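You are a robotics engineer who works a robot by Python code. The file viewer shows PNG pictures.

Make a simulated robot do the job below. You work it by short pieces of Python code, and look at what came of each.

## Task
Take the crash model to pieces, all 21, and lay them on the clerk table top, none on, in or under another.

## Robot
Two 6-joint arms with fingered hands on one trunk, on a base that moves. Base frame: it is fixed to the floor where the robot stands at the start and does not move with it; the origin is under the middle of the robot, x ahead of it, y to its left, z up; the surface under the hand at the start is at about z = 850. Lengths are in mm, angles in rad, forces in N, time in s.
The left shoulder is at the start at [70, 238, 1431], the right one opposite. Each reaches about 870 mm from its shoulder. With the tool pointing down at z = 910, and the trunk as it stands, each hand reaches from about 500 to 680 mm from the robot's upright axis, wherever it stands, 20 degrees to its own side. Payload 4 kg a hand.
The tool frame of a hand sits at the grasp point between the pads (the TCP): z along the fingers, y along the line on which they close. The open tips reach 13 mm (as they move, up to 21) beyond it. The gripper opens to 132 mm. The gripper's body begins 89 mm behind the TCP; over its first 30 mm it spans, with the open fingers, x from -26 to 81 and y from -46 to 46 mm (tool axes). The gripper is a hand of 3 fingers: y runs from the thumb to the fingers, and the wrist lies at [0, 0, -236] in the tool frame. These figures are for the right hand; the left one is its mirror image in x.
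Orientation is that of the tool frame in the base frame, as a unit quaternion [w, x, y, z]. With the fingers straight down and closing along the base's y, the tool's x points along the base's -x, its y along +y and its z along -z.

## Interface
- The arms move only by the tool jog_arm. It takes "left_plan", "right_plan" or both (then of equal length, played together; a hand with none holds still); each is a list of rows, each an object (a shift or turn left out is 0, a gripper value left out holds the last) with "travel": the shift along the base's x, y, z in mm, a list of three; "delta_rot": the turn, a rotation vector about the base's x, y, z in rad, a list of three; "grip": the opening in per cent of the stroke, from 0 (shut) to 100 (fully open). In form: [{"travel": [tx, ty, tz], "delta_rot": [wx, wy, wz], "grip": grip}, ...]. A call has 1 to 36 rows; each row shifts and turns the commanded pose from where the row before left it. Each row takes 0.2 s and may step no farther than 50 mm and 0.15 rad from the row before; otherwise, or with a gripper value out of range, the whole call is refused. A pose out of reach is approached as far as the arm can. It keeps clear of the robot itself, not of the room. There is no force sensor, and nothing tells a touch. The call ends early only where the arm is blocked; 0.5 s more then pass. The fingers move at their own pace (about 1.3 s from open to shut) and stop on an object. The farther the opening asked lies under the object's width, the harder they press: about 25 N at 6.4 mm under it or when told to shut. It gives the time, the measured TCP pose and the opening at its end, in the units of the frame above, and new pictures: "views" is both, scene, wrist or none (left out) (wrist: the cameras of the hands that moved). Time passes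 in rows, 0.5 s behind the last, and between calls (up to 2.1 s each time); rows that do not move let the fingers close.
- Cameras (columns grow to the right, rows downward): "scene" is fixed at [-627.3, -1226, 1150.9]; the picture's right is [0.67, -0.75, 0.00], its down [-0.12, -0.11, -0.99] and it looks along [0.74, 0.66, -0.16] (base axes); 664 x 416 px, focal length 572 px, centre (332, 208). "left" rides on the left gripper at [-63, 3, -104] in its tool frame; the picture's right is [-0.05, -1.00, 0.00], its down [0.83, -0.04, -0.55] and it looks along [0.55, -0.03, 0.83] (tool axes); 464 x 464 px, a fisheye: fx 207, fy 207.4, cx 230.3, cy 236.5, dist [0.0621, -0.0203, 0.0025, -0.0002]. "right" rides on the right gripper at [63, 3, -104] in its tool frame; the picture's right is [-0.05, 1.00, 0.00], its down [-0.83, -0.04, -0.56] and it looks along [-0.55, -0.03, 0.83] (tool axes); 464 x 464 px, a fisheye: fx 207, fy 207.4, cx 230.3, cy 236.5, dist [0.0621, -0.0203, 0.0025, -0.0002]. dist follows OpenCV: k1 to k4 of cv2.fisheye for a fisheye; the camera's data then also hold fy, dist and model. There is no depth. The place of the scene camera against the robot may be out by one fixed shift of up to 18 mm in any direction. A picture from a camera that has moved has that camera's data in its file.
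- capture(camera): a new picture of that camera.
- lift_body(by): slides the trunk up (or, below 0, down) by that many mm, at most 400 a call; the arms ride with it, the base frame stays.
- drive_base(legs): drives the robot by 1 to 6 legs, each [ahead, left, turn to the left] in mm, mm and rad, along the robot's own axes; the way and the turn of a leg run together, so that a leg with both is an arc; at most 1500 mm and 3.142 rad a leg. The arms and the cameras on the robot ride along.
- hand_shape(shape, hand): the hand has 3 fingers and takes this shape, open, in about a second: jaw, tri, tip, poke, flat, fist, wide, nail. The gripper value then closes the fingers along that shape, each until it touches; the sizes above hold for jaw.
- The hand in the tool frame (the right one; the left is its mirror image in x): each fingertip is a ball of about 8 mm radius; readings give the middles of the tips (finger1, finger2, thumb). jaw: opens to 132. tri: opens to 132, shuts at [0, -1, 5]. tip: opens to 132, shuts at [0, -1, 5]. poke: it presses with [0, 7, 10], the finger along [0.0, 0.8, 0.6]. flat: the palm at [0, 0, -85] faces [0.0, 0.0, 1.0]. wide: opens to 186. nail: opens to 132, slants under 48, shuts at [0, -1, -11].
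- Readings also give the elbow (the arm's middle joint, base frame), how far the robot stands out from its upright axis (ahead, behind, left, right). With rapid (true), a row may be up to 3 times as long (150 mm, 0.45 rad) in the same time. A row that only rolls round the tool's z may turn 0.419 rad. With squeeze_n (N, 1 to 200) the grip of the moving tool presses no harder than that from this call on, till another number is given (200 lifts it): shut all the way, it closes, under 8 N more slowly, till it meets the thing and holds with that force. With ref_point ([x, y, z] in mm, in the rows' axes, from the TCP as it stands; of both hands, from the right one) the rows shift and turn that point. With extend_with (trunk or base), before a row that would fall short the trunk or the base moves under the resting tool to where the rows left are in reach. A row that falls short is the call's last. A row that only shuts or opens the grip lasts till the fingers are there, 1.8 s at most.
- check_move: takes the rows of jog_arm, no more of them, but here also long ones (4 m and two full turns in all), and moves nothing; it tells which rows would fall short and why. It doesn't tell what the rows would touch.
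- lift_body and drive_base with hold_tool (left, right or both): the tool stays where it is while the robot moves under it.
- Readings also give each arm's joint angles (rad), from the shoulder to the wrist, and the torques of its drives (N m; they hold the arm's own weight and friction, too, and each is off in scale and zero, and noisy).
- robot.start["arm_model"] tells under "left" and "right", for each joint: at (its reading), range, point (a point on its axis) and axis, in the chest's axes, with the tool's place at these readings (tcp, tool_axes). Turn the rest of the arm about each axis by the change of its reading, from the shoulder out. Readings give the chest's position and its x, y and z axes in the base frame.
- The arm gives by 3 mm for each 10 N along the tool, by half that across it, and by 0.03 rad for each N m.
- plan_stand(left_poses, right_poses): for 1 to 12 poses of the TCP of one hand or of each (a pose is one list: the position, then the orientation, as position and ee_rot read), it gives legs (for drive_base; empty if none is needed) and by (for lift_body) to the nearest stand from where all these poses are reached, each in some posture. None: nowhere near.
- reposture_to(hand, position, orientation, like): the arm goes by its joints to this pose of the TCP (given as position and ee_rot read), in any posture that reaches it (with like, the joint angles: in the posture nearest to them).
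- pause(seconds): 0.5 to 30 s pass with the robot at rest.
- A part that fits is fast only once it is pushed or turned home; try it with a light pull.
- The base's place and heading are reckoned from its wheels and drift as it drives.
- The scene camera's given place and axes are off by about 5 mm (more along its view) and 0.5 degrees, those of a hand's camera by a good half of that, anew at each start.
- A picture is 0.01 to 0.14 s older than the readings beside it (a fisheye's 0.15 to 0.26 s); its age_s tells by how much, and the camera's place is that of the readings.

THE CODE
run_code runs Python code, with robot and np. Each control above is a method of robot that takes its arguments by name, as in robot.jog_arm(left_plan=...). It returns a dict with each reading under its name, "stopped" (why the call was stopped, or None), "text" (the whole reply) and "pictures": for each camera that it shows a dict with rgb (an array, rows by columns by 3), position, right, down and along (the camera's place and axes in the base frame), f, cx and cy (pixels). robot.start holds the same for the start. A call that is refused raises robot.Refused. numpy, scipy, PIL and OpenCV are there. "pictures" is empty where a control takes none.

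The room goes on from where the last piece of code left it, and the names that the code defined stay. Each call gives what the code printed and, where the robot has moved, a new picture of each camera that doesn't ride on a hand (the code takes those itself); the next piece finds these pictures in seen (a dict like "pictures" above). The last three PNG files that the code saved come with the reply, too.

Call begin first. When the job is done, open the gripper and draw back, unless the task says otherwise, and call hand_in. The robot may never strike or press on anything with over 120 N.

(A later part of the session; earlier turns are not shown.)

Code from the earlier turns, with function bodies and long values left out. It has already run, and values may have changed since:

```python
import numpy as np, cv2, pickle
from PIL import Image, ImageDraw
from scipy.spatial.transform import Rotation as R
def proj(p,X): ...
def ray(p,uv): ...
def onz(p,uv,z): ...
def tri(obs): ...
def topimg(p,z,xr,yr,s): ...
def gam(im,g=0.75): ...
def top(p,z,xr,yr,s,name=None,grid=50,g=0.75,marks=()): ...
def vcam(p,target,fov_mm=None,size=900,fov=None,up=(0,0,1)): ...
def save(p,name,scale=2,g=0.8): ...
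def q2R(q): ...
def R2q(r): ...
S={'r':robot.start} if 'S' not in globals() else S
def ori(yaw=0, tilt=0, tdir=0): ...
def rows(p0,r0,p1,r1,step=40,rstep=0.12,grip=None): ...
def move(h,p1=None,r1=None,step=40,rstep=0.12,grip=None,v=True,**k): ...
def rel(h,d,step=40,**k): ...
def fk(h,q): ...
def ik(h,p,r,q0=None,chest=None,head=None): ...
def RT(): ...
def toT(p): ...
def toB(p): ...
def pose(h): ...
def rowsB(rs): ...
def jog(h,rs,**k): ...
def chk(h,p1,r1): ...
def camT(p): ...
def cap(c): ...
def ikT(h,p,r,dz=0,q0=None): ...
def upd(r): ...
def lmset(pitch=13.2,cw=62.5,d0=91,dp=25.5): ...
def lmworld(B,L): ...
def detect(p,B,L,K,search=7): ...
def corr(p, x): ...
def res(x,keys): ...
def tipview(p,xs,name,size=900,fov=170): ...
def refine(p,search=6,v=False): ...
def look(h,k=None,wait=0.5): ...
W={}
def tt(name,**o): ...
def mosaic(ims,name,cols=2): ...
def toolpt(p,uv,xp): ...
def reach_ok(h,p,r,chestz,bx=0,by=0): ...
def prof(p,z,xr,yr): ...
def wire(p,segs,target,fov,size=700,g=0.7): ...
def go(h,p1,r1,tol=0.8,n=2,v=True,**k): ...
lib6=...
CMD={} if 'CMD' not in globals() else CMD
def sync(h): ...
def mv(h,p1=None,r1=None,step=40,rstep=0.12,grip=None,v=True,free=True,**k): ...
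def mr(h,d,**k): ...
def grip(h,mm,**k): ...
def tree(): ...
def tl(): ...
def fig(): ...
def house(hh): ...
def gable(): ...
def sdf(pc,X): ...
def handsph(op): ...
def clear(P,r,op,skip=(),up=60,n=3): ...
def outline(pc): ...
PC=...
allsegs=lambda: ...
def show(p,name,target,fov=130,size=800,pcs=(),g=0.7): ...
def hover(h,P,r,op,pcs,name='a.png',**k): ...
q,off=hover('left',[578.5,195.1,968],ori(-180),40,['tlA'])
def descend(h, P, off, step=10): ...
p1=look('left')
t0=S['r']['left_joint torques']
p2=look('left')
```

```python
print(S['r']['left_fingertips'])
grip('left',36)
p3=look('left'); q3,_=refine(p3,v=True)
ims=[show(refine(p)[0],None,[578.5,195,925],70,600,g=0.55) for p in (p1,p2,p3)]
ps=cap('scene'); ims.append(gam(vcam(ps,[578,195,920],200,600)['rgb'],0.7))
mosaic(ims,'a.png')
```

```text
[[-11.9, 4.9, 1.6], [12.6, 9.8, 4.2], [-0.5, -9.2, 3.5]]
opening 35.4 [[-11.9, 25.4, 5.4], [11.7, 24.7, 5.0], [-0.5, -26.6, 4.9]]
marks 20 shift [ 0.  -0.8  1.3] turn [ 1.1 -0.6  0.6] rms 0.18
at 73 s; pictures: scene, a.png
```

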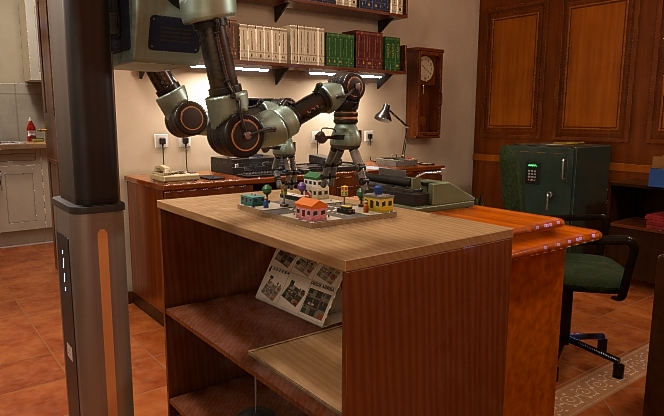

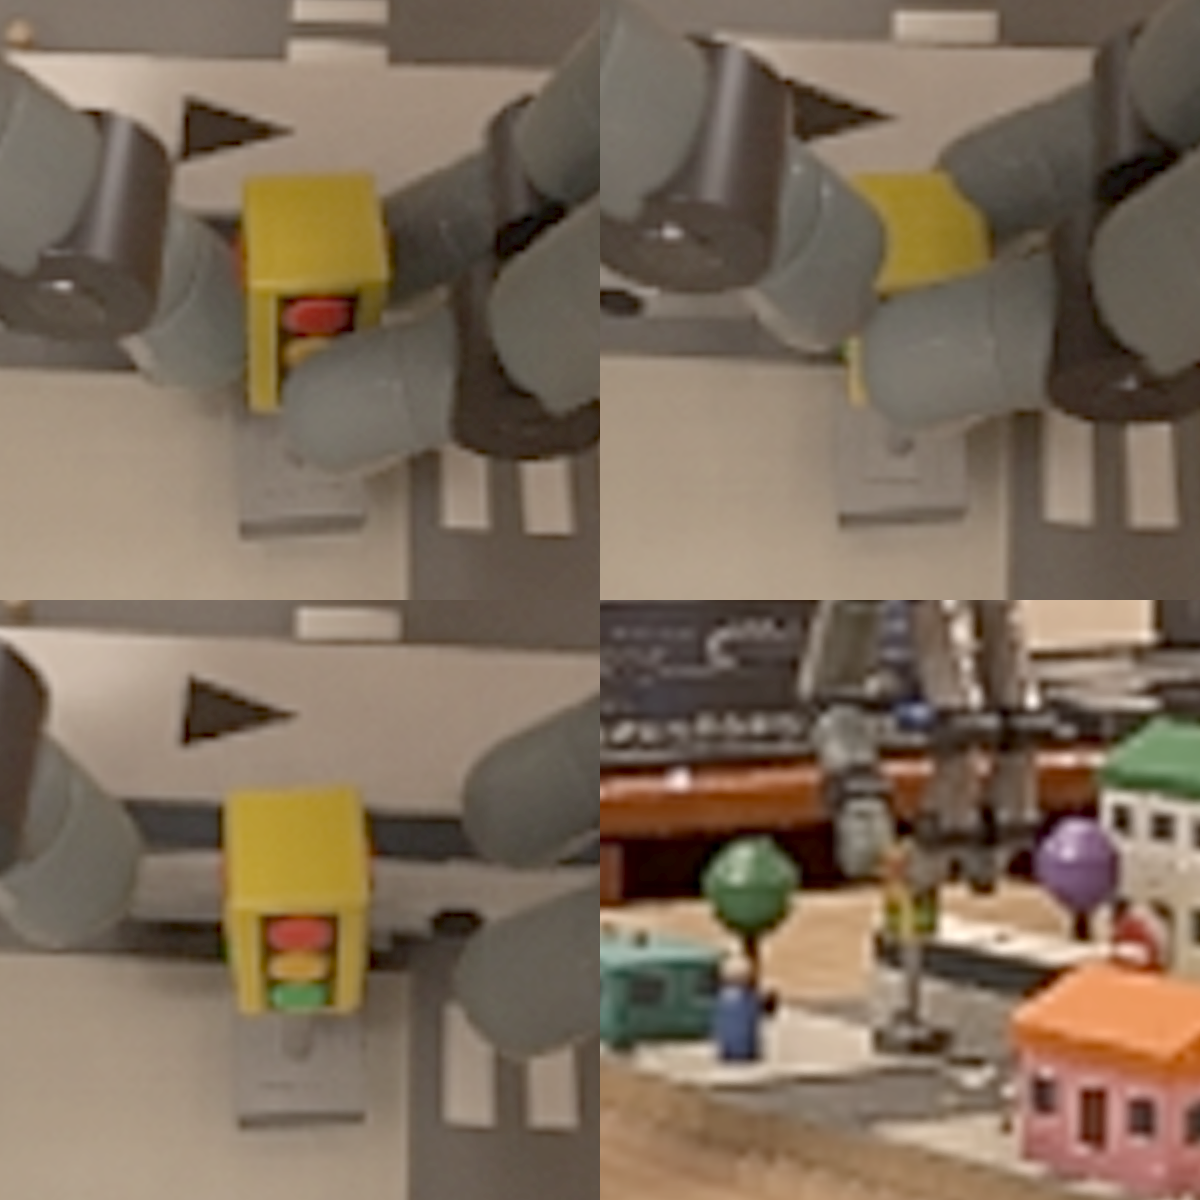

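```python
mv('left',[578.5,195,975],step=20)
print(clear([577,298,912],ori(-180),50,skip=['treeA']))
q,off=hover('left',[577,298,960],ori(-180),50,['treeA'])
print(q['tips'])
mosaic([wire(W[k],outline(PC['treeA']),[577,297,897],90,600) for k in 'dck']+[wire(q,outline(PC['treeA']),[577,297,897],90,600)],'b.png')
```

```text
left at [579.8 194.8 977.2] err [ 1.3 -0.2  2.2] rot [ 1. -2.  0.] open 36.1
[(9.7, 'bus'), (12.7, 'teal'), (34.3, 'board')]
left at [576.4 298.6 960.7] err [-0.6  0.6  0.7] rot [2. 0. 5.] open 49.5
marks 20 shift [0.3 0.1 0.7] turn [ 1.3 -0.4 -0. ] rms 0.21
TCP offset [0.4 0.2 0.7]
[[-12.5, 33.3, 5.4], [11.3, 31.7, 5.1], [0.9, -33.8, 3.7]]
at 76 s; pictures: scene, a.png, b.png
```

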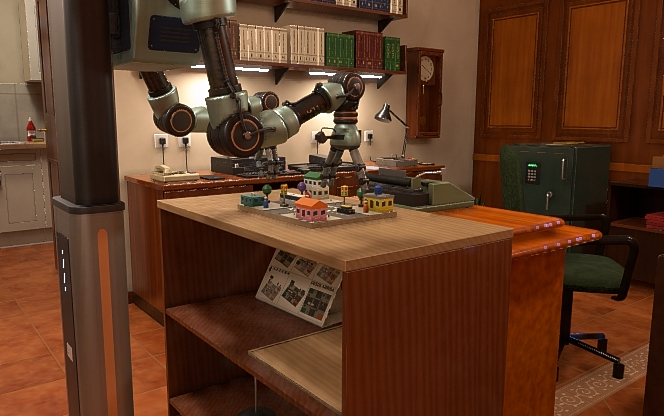

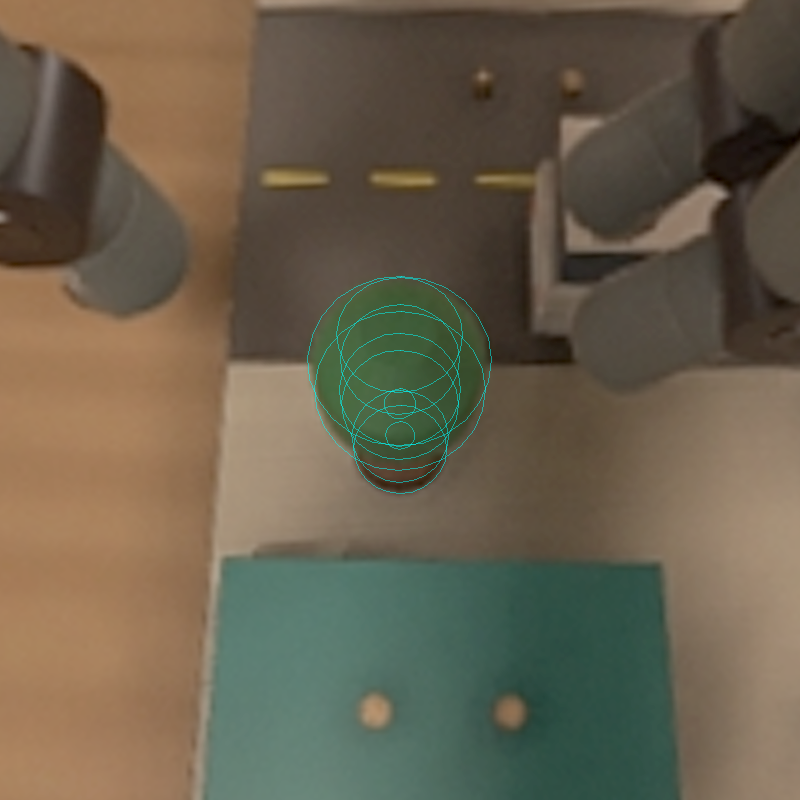

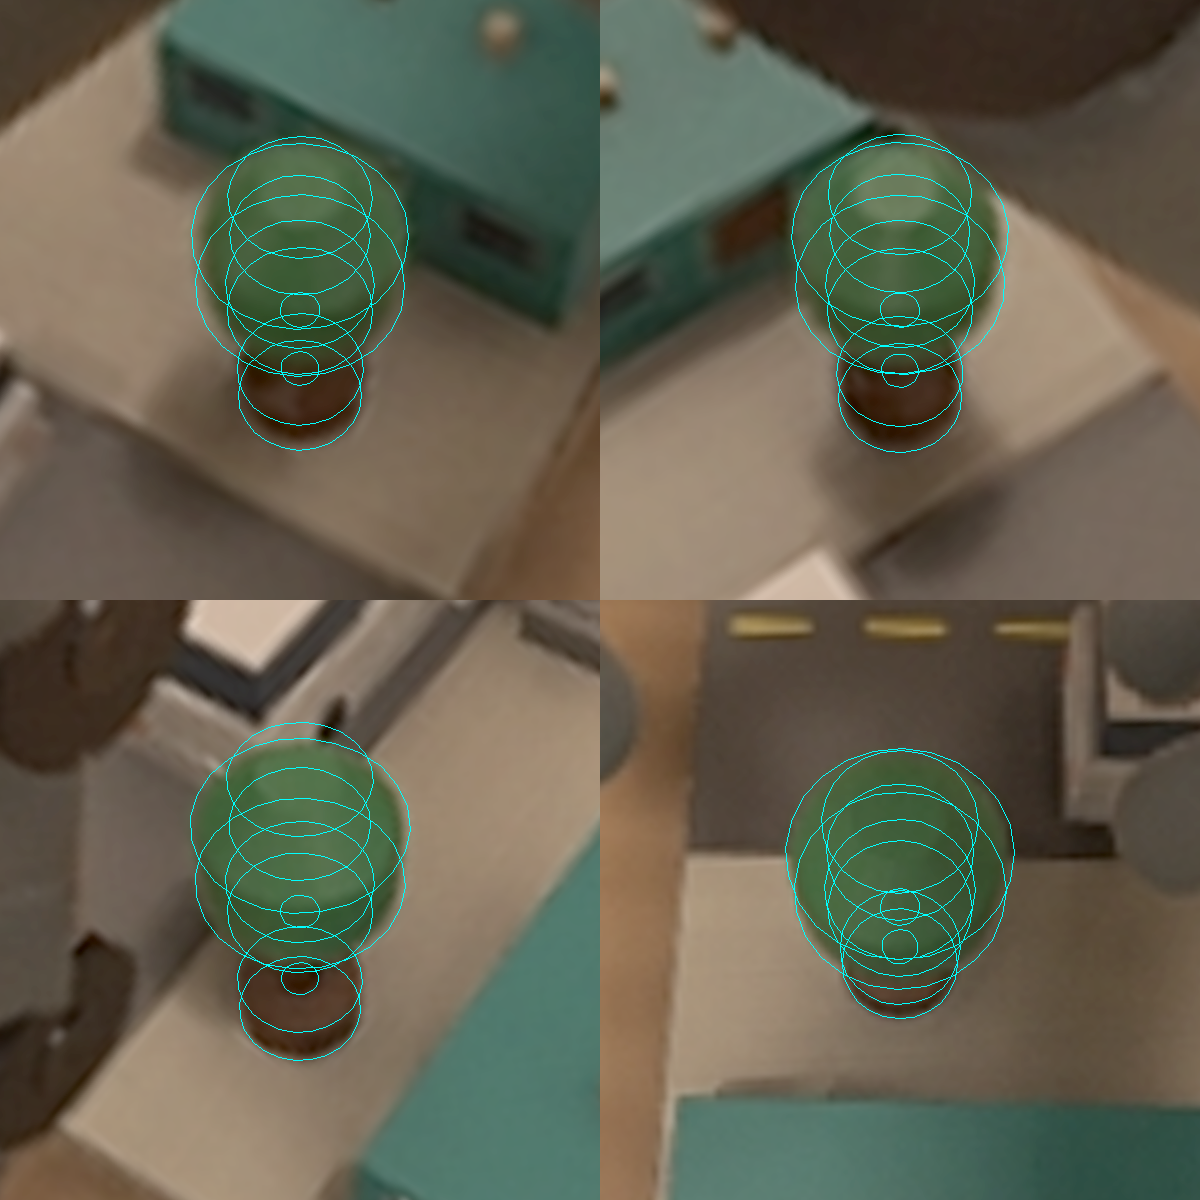

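```python
def pull(h,n=5,dz=2):
    print('   ',pose(h)[0],S['r'][h+'_joint torques'])
    for i in range(n):
        mr(h,[0,0,dz],free=False,v=False); print('   ',np.round(pose(h)[0]-CMD[h][0],1),S['r'][h+'_joint torques'],S['r'][h+'_opening'],S['r'][h+'_fingertips'])
descend('left',[577.2,297.8,912],off)
grip('left',0,squeeze_n=22)
p1=look('left')
pull('left',6,2)
p2=look('left')
mosaic([show(refine(p,v=True)[0],None,[577,297,900],120,700,pcs=[]) for p in (p1,p2)],'a.png')
```

```text
left at [578.3 297.5 910.9] err [ 1.   0.4 -0.2] rot [1. 0. 0.] open 49.5
opening 11.9 [[-11.9, 6.4, 1.4], [12.3, 5.3, 1.0], [0.3, -1.6, -1.9]]
    [578.08 297.46 911.1 ] [9.44, 1.69, -1.65, 7.47, -0.32, 0.03, 0.16]
    [1.4 1.1 0. ] [9.58, 2.03, -1.66, 7.45, -0.33, 0.01, 0.17] 0.1 [[-12.1, 2.6, 2.6], [11.9, 2.3, 3.8], [-0.2, -1.8, 2.1]]
    [ 0.8  0.  -0.7] [9.16, 2.0, -1.55, 7.56, -0.3, -0.04, 0.16] 0.1 [[-12.1, 2.6, 2.6], [11.9, 2.3, 3.8], [0.0, -1.6, 2.6]]
    [0.1 0.8 0.5] [9.25, 2.0, -1.69, 7.49, -0.3, -0.06, 0.17] 0.1 [[-12.1, 2.6, 2.6], [11.9, 2.3, 3.8], [0.0, -1.6, 2.6]]
    [-0.7  0.9 -2. ] [9.05, 2.04, -1.61, 7.64, -0.29, -0.08, 0.18] 0.1 [[-12.1, 2.6, 2.6], [11.9, 2.3, 3.8], [0.0, -1.6, 2.6]]
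    [ 0.7  0.2 -0.9] [8.99, 2.06, -1.62, 7.72, -0.29, -0.1, 0.2] 0.1 [[-12.1, 2.6, 2.6], [11.9, 2.3, 3.8], [0.0, -1.6, 2.6]]
    [-0.5  0.2 -1.1] [9.7, 1.61, -1.64, 7.62, -0.32, -0.08, 0.18] 0.1 [[-12.1, 2.6, 2.6], [11.9, 2.3, 3.8], [0.0, -1.6, 2.6]]
marks 19 shift [-0.1 -0.9  0.4] turn [ 1.4 -0.2  0.2] rms 0.18
marks 21 shift [-0.3 -0.7  0.3] turn [ 1.8 -0.6  0.2] rms 0.17
at 84 s; pictures: scene, a.png
```

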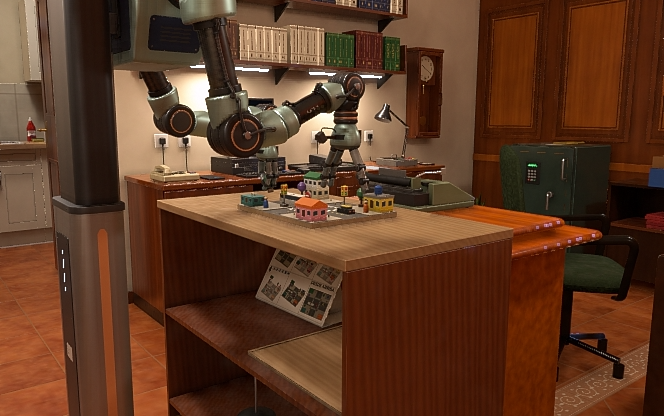

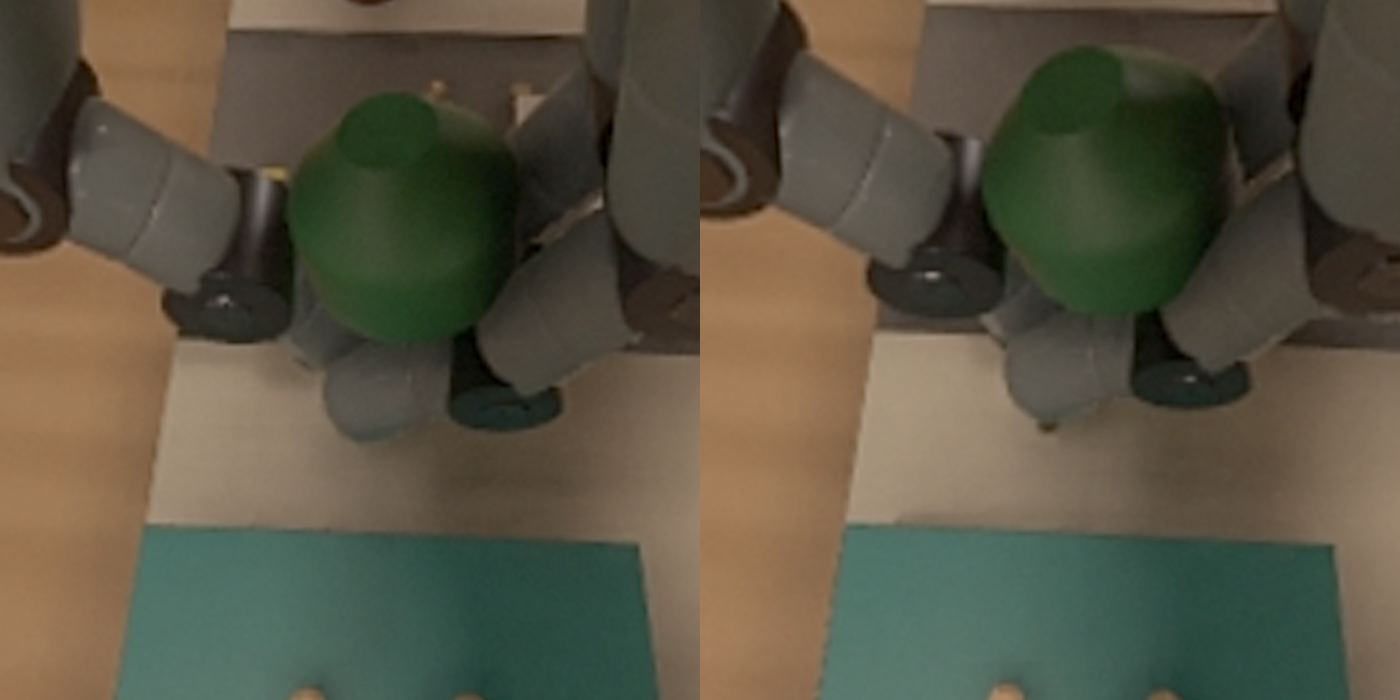

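```python
mr('left',[0,0,45],step=10)
mv('left',[560,440,968],step=20)
p=look('left'); ps=cap('scene')
P=pose('left')[0]
pr=look('right')
mosaic([show(p,None,P+[0,0,15],110,700,g=0.55),gam(vcam(ps,P+[0,0,10],170,700)['rgb'],0.6)],'a.png')
save(pr,'b.png')
print(S['r']['left_fingertips'])
```

```text
left at [577.8 296.6 969.5] err [ 0.3 -0.6  1.4] rot [ 1. -2.  2.] open 0.1
left at [559.2 439.9 965.3] err [-0.8 -0.1 -2.7] rot [0. 1. 2.] open 0.1
[[-12.1, 2.6, 2.6], [11.9, 2.3, 3.8], [0.0, -1.6, 2.6]]
at 89 s; pictures: scene, a.png, b.png
```

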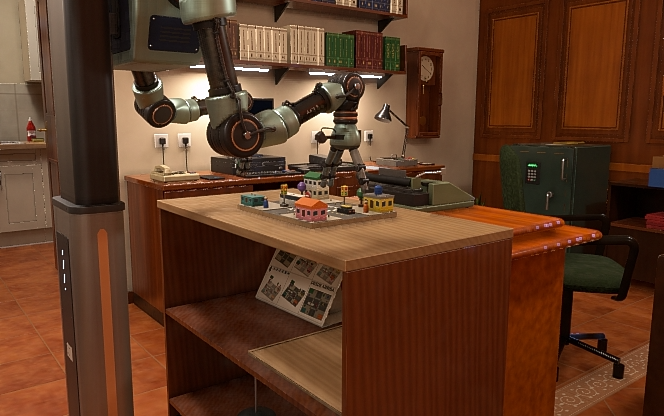

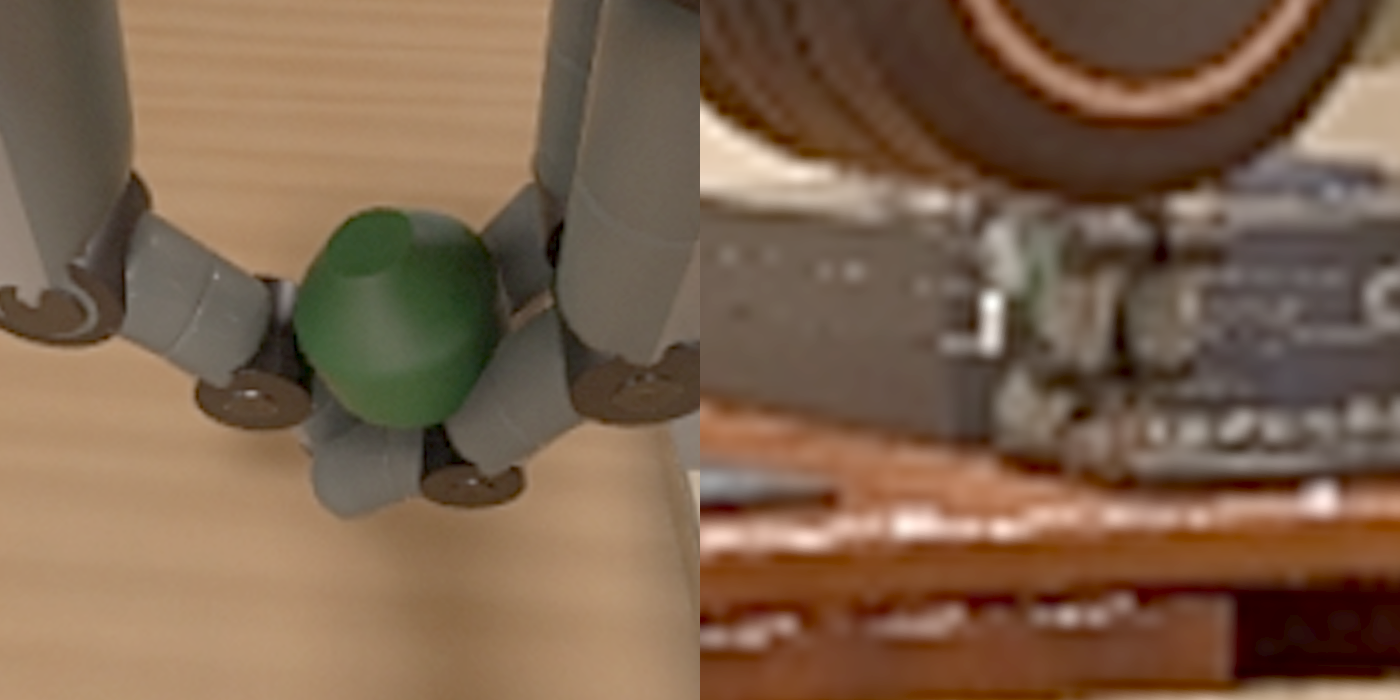

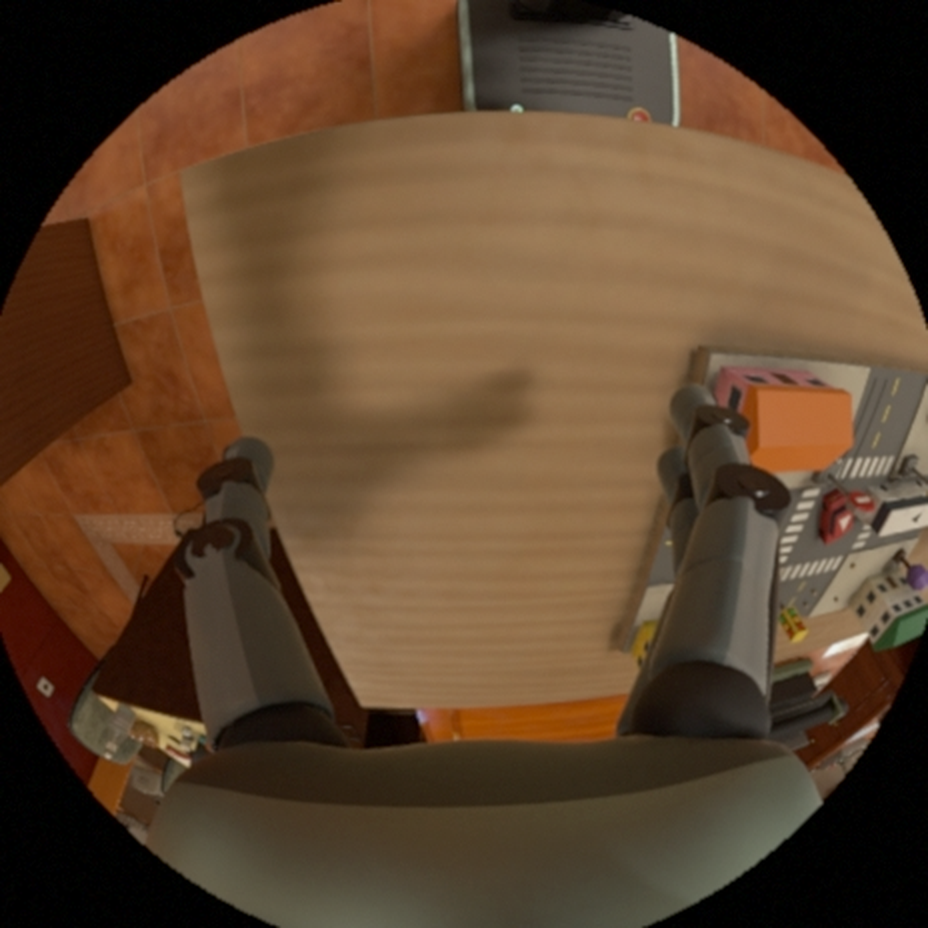

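```python
mv('left',[460,570,940],step=25)
mv('left',[460,570,886],step=10)
ims=[]
for op in (5,9,13,17):
    grip('left',op); p=look('left',wait=0); ims.append(show(p,None,pose('left')[0]+[0,0,0],110,600,g=0.55))
mosaic(ims,'a.png')
```

```text
left at [458.5 572.  940.7] err [-1.5  2.   0.7] rot [-2. -2.  1.] open 0.1
left at [460.6 569.3 884.4] err [ 0.6 -0.7 -1.6] rot [-1.  1. -1.] open 0.1
opening 5.0 [[-11.7, 8.8, 4.2], [11.6, 10.5, 3.9], [-0.2, -10.9, 4.9]]
opening 8.3 [[-12.5, 12.6, 5.4], [12.0, 11.7, 4.9], [-0.2, -12.7, 3.7]]
opening 12.3 [[-12.0, 14.4, 5.0], [11.2, 14.4, 5.0], [-0.7, -14.8, 3.9]]
opening 16.3 [[-11.9, 15.7, 5.2], [11.9, 16.6, 4.9], [-0.2, -17.0, 4.2]]
at 95 s; pictures: scene, a.png
```

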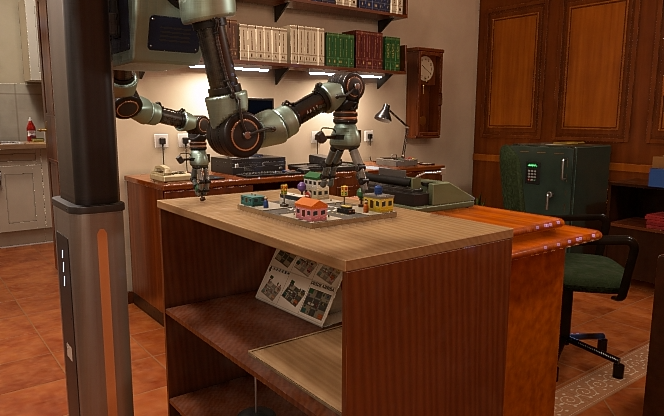

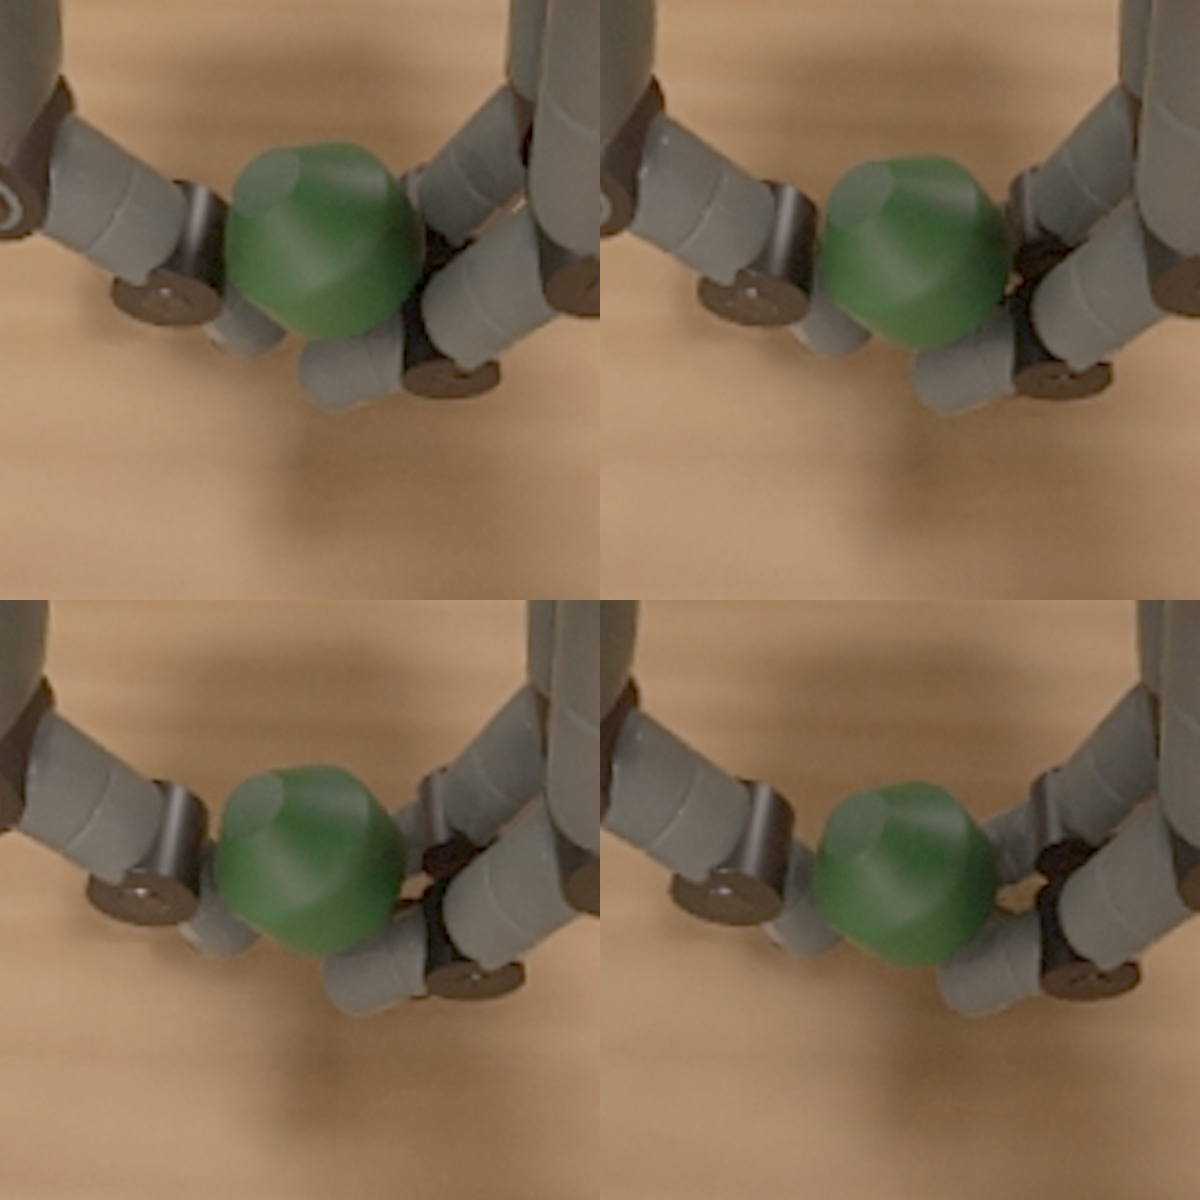

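```python
ims=[]
def snap(h,dz=0,fov=110):
    p=look(h,wait=0); ims.append(show(p,None,pose(h)[0]+[0,0,dz],fov,600,g=0.55)); return p
mr('left',[0,0,-9],step=3,free=False); snap('left')
for i in range(3):
    mr('left',[0,-9,0],step=3,free=False); snap('left')
mosaic(ims,'a.png')
```

```text
left at [460.  569.6 876.8] err [-0.1 -0.2  0.3] rot [-1.  1.  1.] open 16.5
left at [460.6 560.  876.5] err [ 0.4 -0.8 -0. ] rot [1. 1. 1.] open 16.5
left at [459.8 553.5 876.6] err [-0.4  1.8  0.1] rot [1. 1. 1.] open 16.5
left at [458.6 543.7 875.1] err [-1.6  1.  -1.4] rot [1. 1. 1.] open 16.5
at 99 s; pictures: scene, a.png
```

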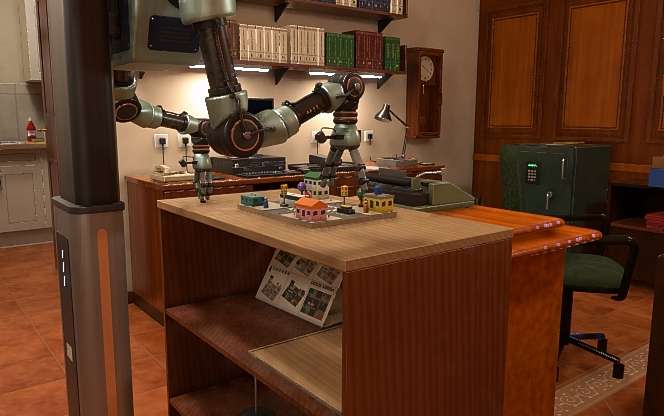

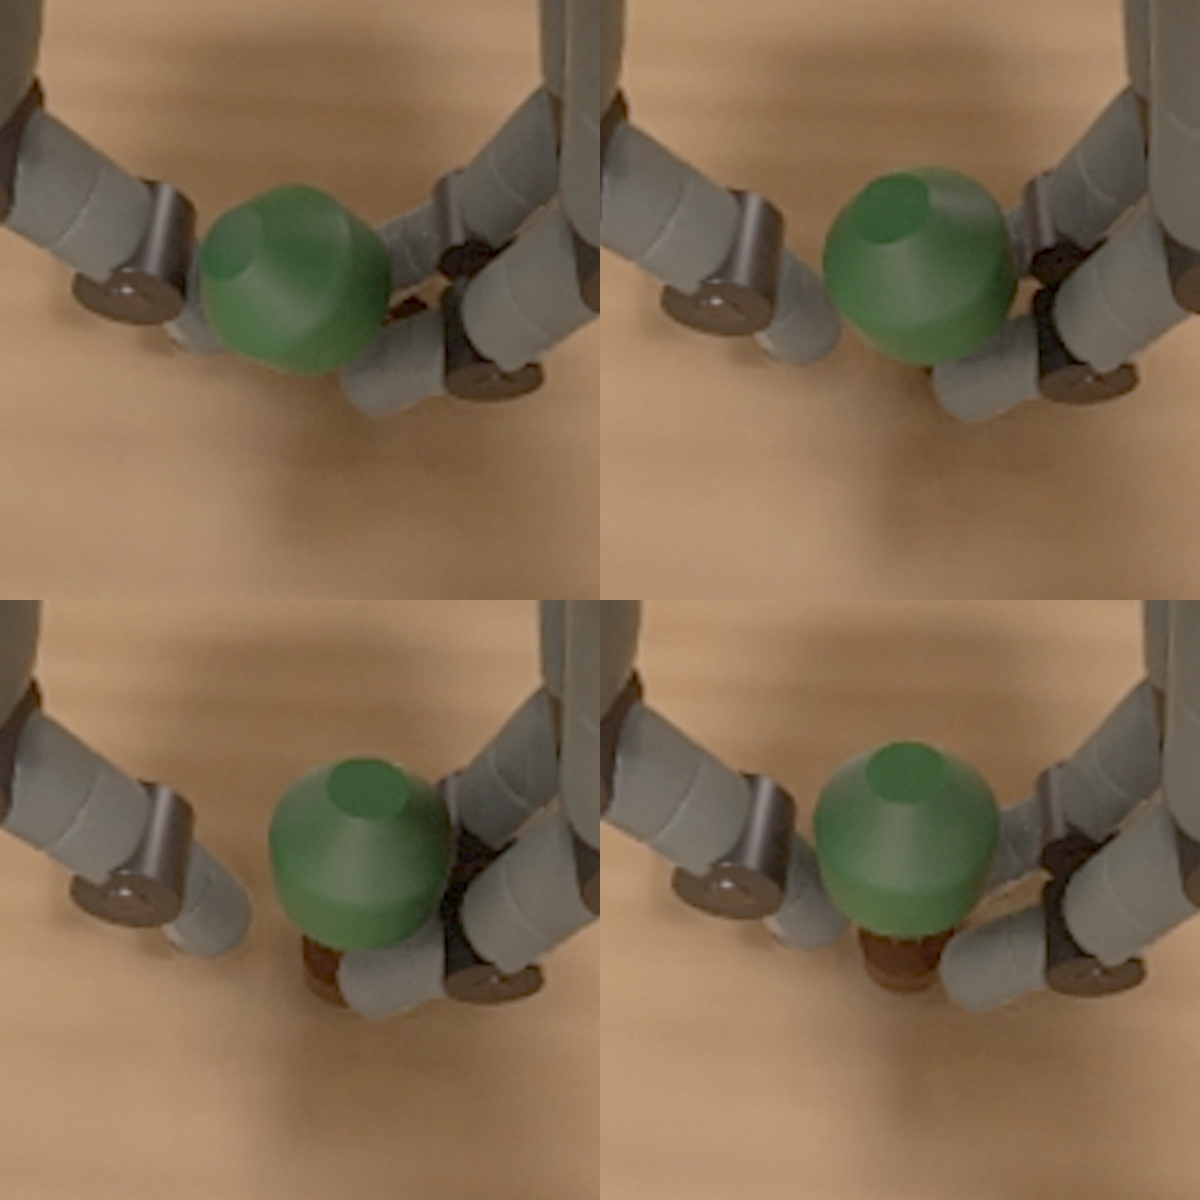

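```python
def opengrad(h,to,stepmm=4):
    o=S['r'][h+'_opening']; rs=[]
    for v_ in list(np.arange(o+stepmm,min(o+4*stepmm,to-3),stepmm))+[to]: rs.append({'grip':float(v_/1.32)})
    jog(h,rs); print('opened',S['r'][h+'_opening'])
opengrad('left',58)
mr('left',[0,0,90],step=15)
p=look('left'); show(p,'b.png',[460,542,880],150)
PC['treeA']['at']=[458,542,848,0]
for yaw in (-180,-90): print(yaw,clear([520.7,288.9,885],ori(yaw),98 if yaw==-180 else 70,skip=['teal']))
q,off=hover('left',[520.7,288.9,945],ori(-90),70,['teal'])
```

```text
opened 56.6
left at [460.2 544.3 965.9] err [ 0.1  1.5 -0.6] rot [1. 1. 1.] open 56.9
-180 [(7.3, 'board'), (9.2, 'blue'), (35.0, 'tlA')]
-90 [(7.3, 'board'), (30.2, 'bus'), (61.8, 'tlA')]
left at [521.4 288.6 945.4] err [ 0.7 -0.3  0.4] rot [-2.  4.  3.] open 69.1
marks 6 shift [ 0.5 -1.3  0.6] turn [-0.   0.2  1.1] rms 0.13
TCP offset [ 0.4 -1.3  0.6]
at 107 s; pictures: scene, b.png, a.png
```

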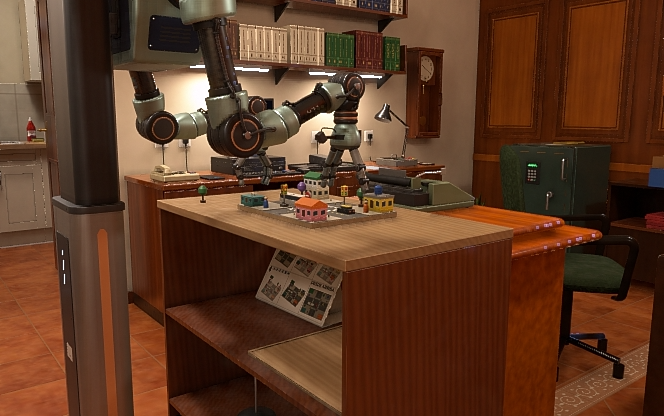

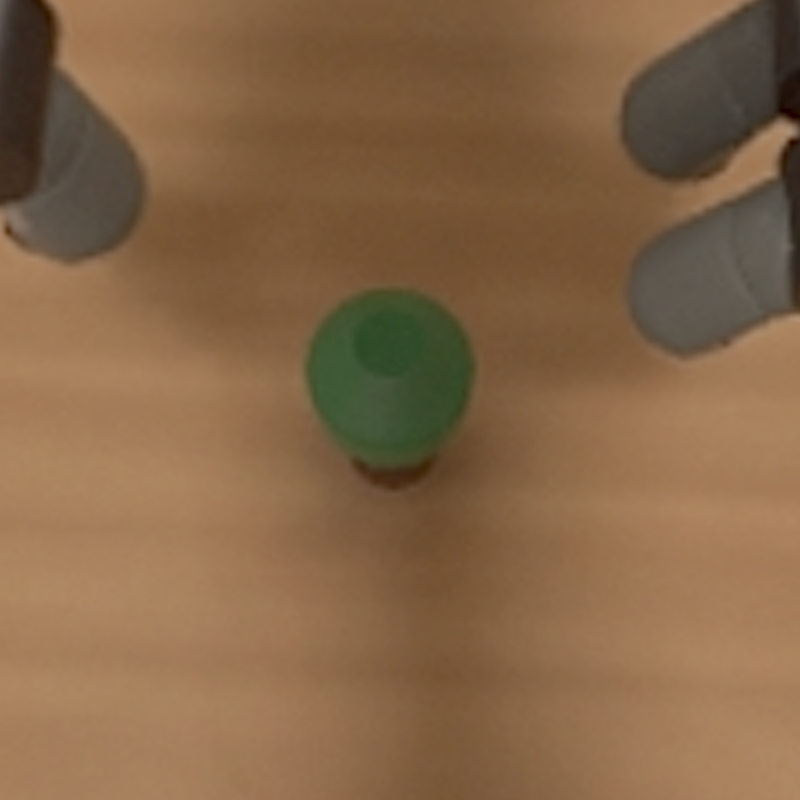

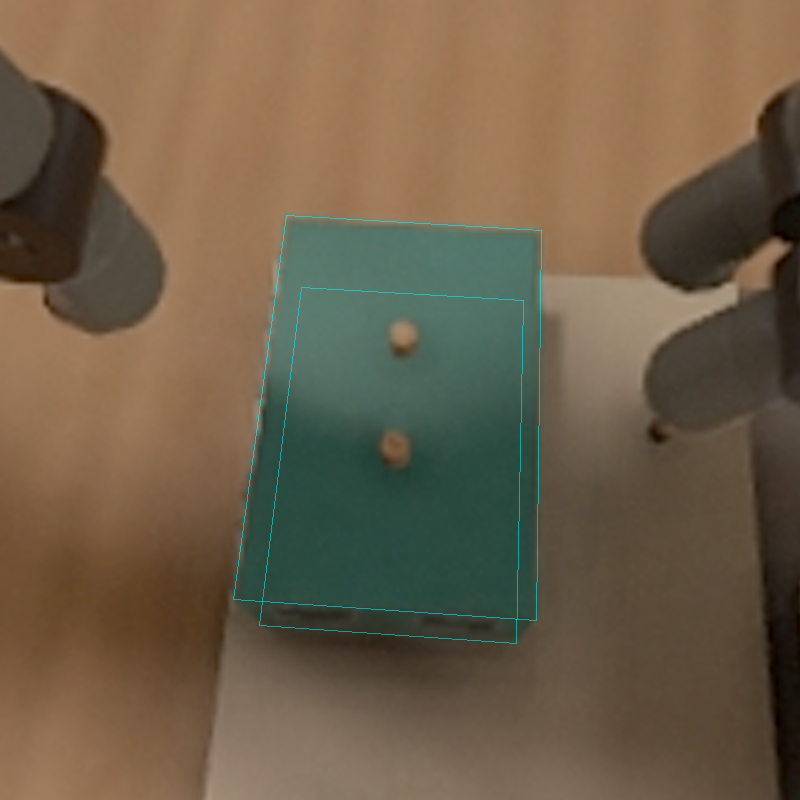

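```python
descend('left',[520.7,288.9,886],off*0.7)
grip('left',45,squeeze_n=25)
p1=look('left')
pull('left',6,2)
p2=look('left')
mosaic([show(p,None,[520.7,289,885],150,700,pcs=[]) for p in (p1,p2)],'a.png')
```

```text
left at [520.5 290.4 885.4] err [ 0.2  0.4 -0.2] rot [-1.  5.  1.] open 69.1
opening 47.8 [[-11.9, 31.5, 5.4], [12.1, 31.9, 4.7], [-0.6, -31.9, 4.3]]
    [520.12 289.65 883.7 ] [8.05, 1.85, -1.63, 7.64, -0.33, 0.19, 0.15]
    [ 0.3  0.9 -0.3] [7.29, 2.1, -1.67, 7.83, -0.29, -0.05, 0.16] 47.9 [[-11.9, 31.5, 5.4], [12.1, 31.9, 4.7], [-0.6, -31.9, 4.3]]
    [ 0.7  0.6 -0.5] [8.5, 1.08, -1.68, 8.49, -0.18, 0.18, 0.18] 47.9 [[-11.9, 31.5, 5.4], [12.1, 31.9, 4.7], [-0.6, -31.9, 4.3]]
    [ 1.8  0.1 -1.7] [8.63, 1.16, -1.66, 8.52, -0.14, 0.27, 0.15] 47.9 [[-11.9, 31.5, 5.4], [12.1, 31.9, 4.7], [-0.6, -31.9, 4.3]]
    [-0.2 -0.6  0.5] [7.99, 1.31, -1.61, 8.12, -0.37, -0.07, 0.19] 47.5 [[-11.9, 31.5, 5.4], [12.1, 31.9, 4.7], [-0.6, -31.9, 4.3]]
    [-0.6 -2.  -1.2] [7.87, 1.76, -1.67, 7.61, -0.3, 0.03, 0.15] 47.5 [[-11.9, 31.5, 5.4], [12.1, 31.9, 4.7], [-0.6, -31.9, 4.3]]
    [0.9 0.  0.4] [7.87, 1.95, -1.66, 7.36, -0.23, -0.09, 0.12] 47.6 [[-11.9, 31.5, 5.4], [12.1, 31.9, 4.7], [-0.6, -31.9, 4.3]]
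at 116 s; pictures: scene, a.png
```

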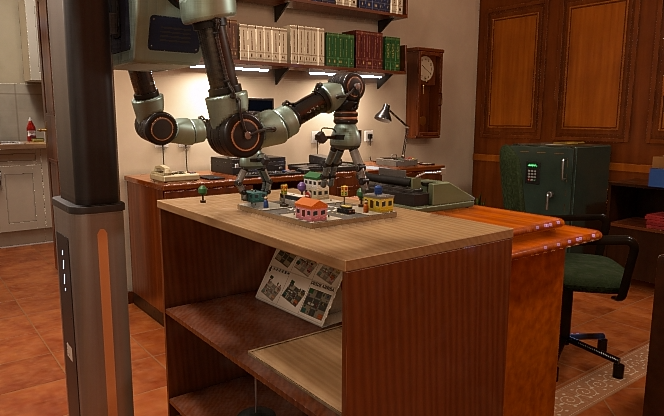

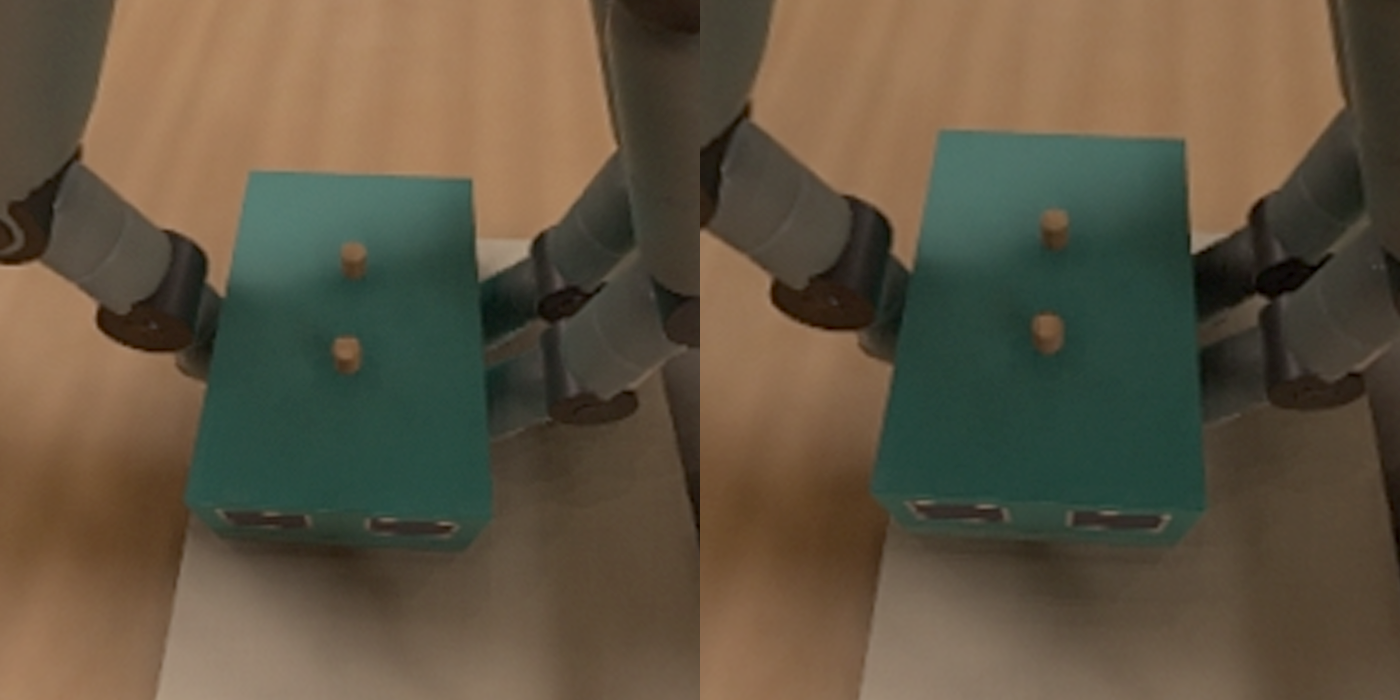

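```python
def setdown(h,xy,r,zplace,zc,name=None,op=None,pre=8,press=1.0):
    mv(h,[CMD[h][0][0],CMD[h][0][1],max(zc,CMD[h][0][2])],step=15,v=False)
    mv(h,[xy[0],xy[1],zc],r,step=30,v=False)
    mv(h,[xy[0],xy[1],zplace+pre],step=15)
    print('   ',S['r'][h+'_joint torques'],S['r'][h+'_opening'])
    mv(h,[CMD[h][0][0],CMD[h][0][1],zplace-press],step=2.5,free=False)
    print('   ',S['r'][h+'_joint torques'],S['r'][h+'_opening'])
mr('left',[0,0,45],step=15)
p=look('left'); show(p,'b.png',[520,289,870],200)
setdown('left',[450,430],ori(-90),885-18,942)
p=look('left'); show(p,'a.png',[450,430,865],150)
```

```text
left at [521.7 289.7 942.6] err [ 1.4 -0.4  0.1] rot [-2.  2.  1.] open 47.7
left at [449.7 430.6 874.5] err [-0.3  0.6 -0.5] rot [-2. -4.  2.] open 47.7
    [4.69, 6.3, -1.61, 6.9, -0.33, 0.06, 0.2] 47.7
left at [449.8 430.  866.5] err [-0.1 -0.2  0.5] rot [-1. -3.  1.] open 47.7
    [5.47, 5.76, -1.68, 6.36, -0.38, 0.12, 0.11] 47.7
at 122 s; pictures: scene, b.png, a.png
```

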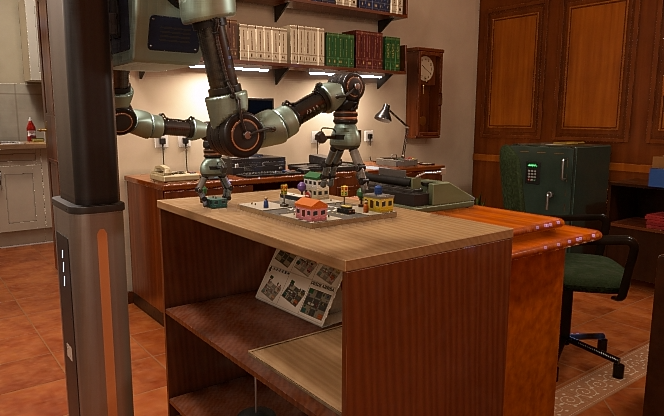

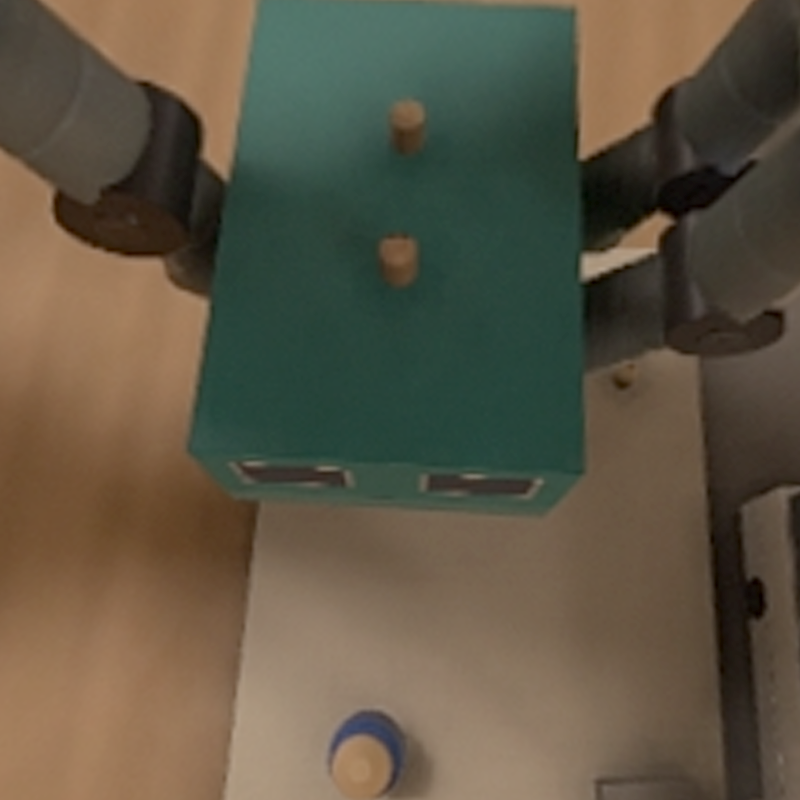

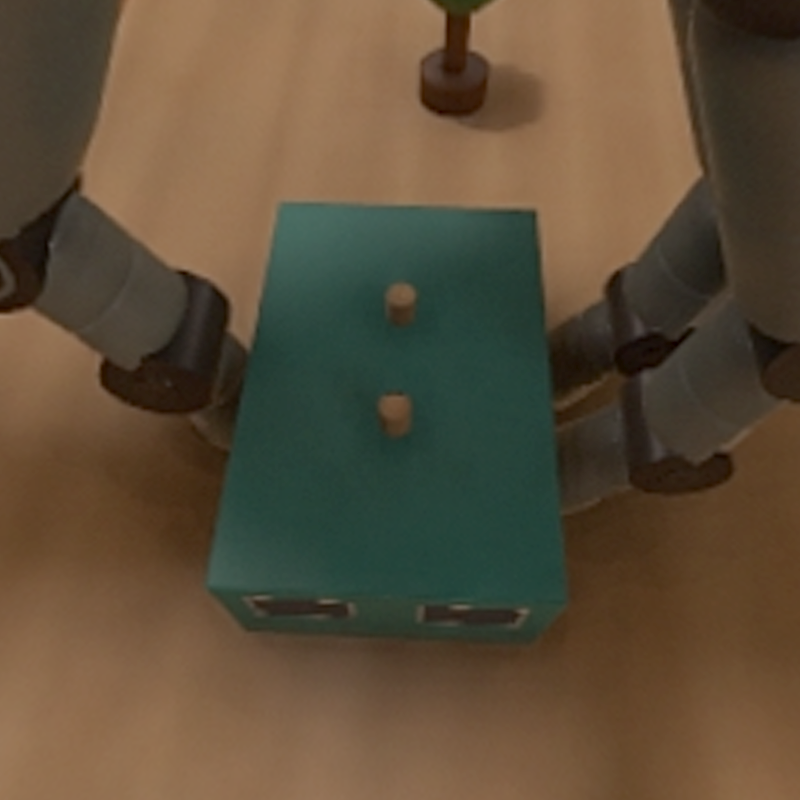

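```python
opengrad('left',70)
mr('left',[0,0,100],step=20)
PC['teal']['at']=[450,430,848,0]
def tl(): return [('b',0,0,0,8,10,10),('c',0,0,8,42,2,0),('b',0,0,42,71,7.3,7.3)]
PC['tlA']['g']=tl(); PC['tlB']['g']=tl()
def tcp_for(C,r): return np.array(C,float)-r.apply([0,0,4.6])
r60=ori(0,60,0); G=tcp_for([578.5,195.1,923],r60)
print(G,clear(G,r60,34,skip=['tlA']))
mv('left',[540,330,1000],ori(0),rstep=0.14)
for P in (G,G+[0,0,50],[560,400,905],[560,400,980]): print(ikT('left',P,r60),chk('left',P,r60))
```

```text
opened 68.8
left at [447.7 429.5 966.1] err [-2.3 -0.7  0.1] rot [-1. -3.  1.] open 68.9
[574.52 195.1  925.3 ] [(26.4, 'bus'), (28.6, 'blue'), (39.7, 'board')]
left at [ 538.5  330.2 1000.4] err [-1.5  0.2  0.4] rot [-0.  2. -1.] open 68.9
(array([-0.27, -0.14,  0.  ,  1.7 , -0.1 , -0.38,  1.52]), 0.0, array([  62.,  194., 1118.])) every row is in reach
(array([-0.3 , -0.17,  0.  ,  1.88, -0.08, -0.53,  1.47]), 0.0, array([  55.,  183., 1122.])) every row is in reach
(array([-0.29,  0.46,  0.  ,  1.54,  0.54, -0.2 ,  1.5 ]), 0.0, array([  65.,  382., 1149.])) every row is in reach
(array([-0.38,  0.63,  0.  ,  1.81,  0.23, -0.36,  1.98]), 0.0, array([  50.,  428., 1181.])) every row is in reach
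at 129 s; pictures: scene
```

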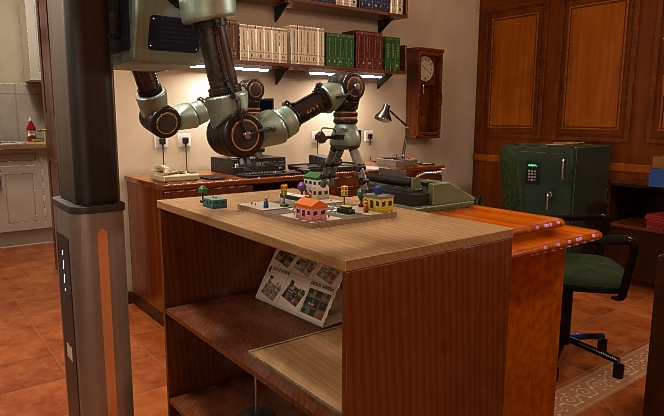

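```python
mv('left',[560,260,1000],r60,grip=36/1.32)
q,off=hover('left',G+[0,0,45],r60,36,['tlA'])
print(ikT('left',[590,395,905],ori(20,60,20)))
```

```text
left at [ 560.1  258.9 1001. ] err [ 0.1 -1.1  1. ] rot [2. 7. 1.] open 36.1
left at [577.3 192.7 970.2] err [ 2.8 -2.4 -0.1] rot [ 4.  3. -0.] open 36.1
marks 31 shift [ 0.7 -0.2 -0.9] turn [ 0.7  1.3 -1. ] rms 0.21
TCP offset [ 0.6 -0.2 -0.9]
(array([-0.17,  0.24,  0.  ,  1.52, -0.5 , -0.44,  2.44]), 0.0, array([  96.,  314., 1120.]))
at 133 s; pictures: scene, a.png
```

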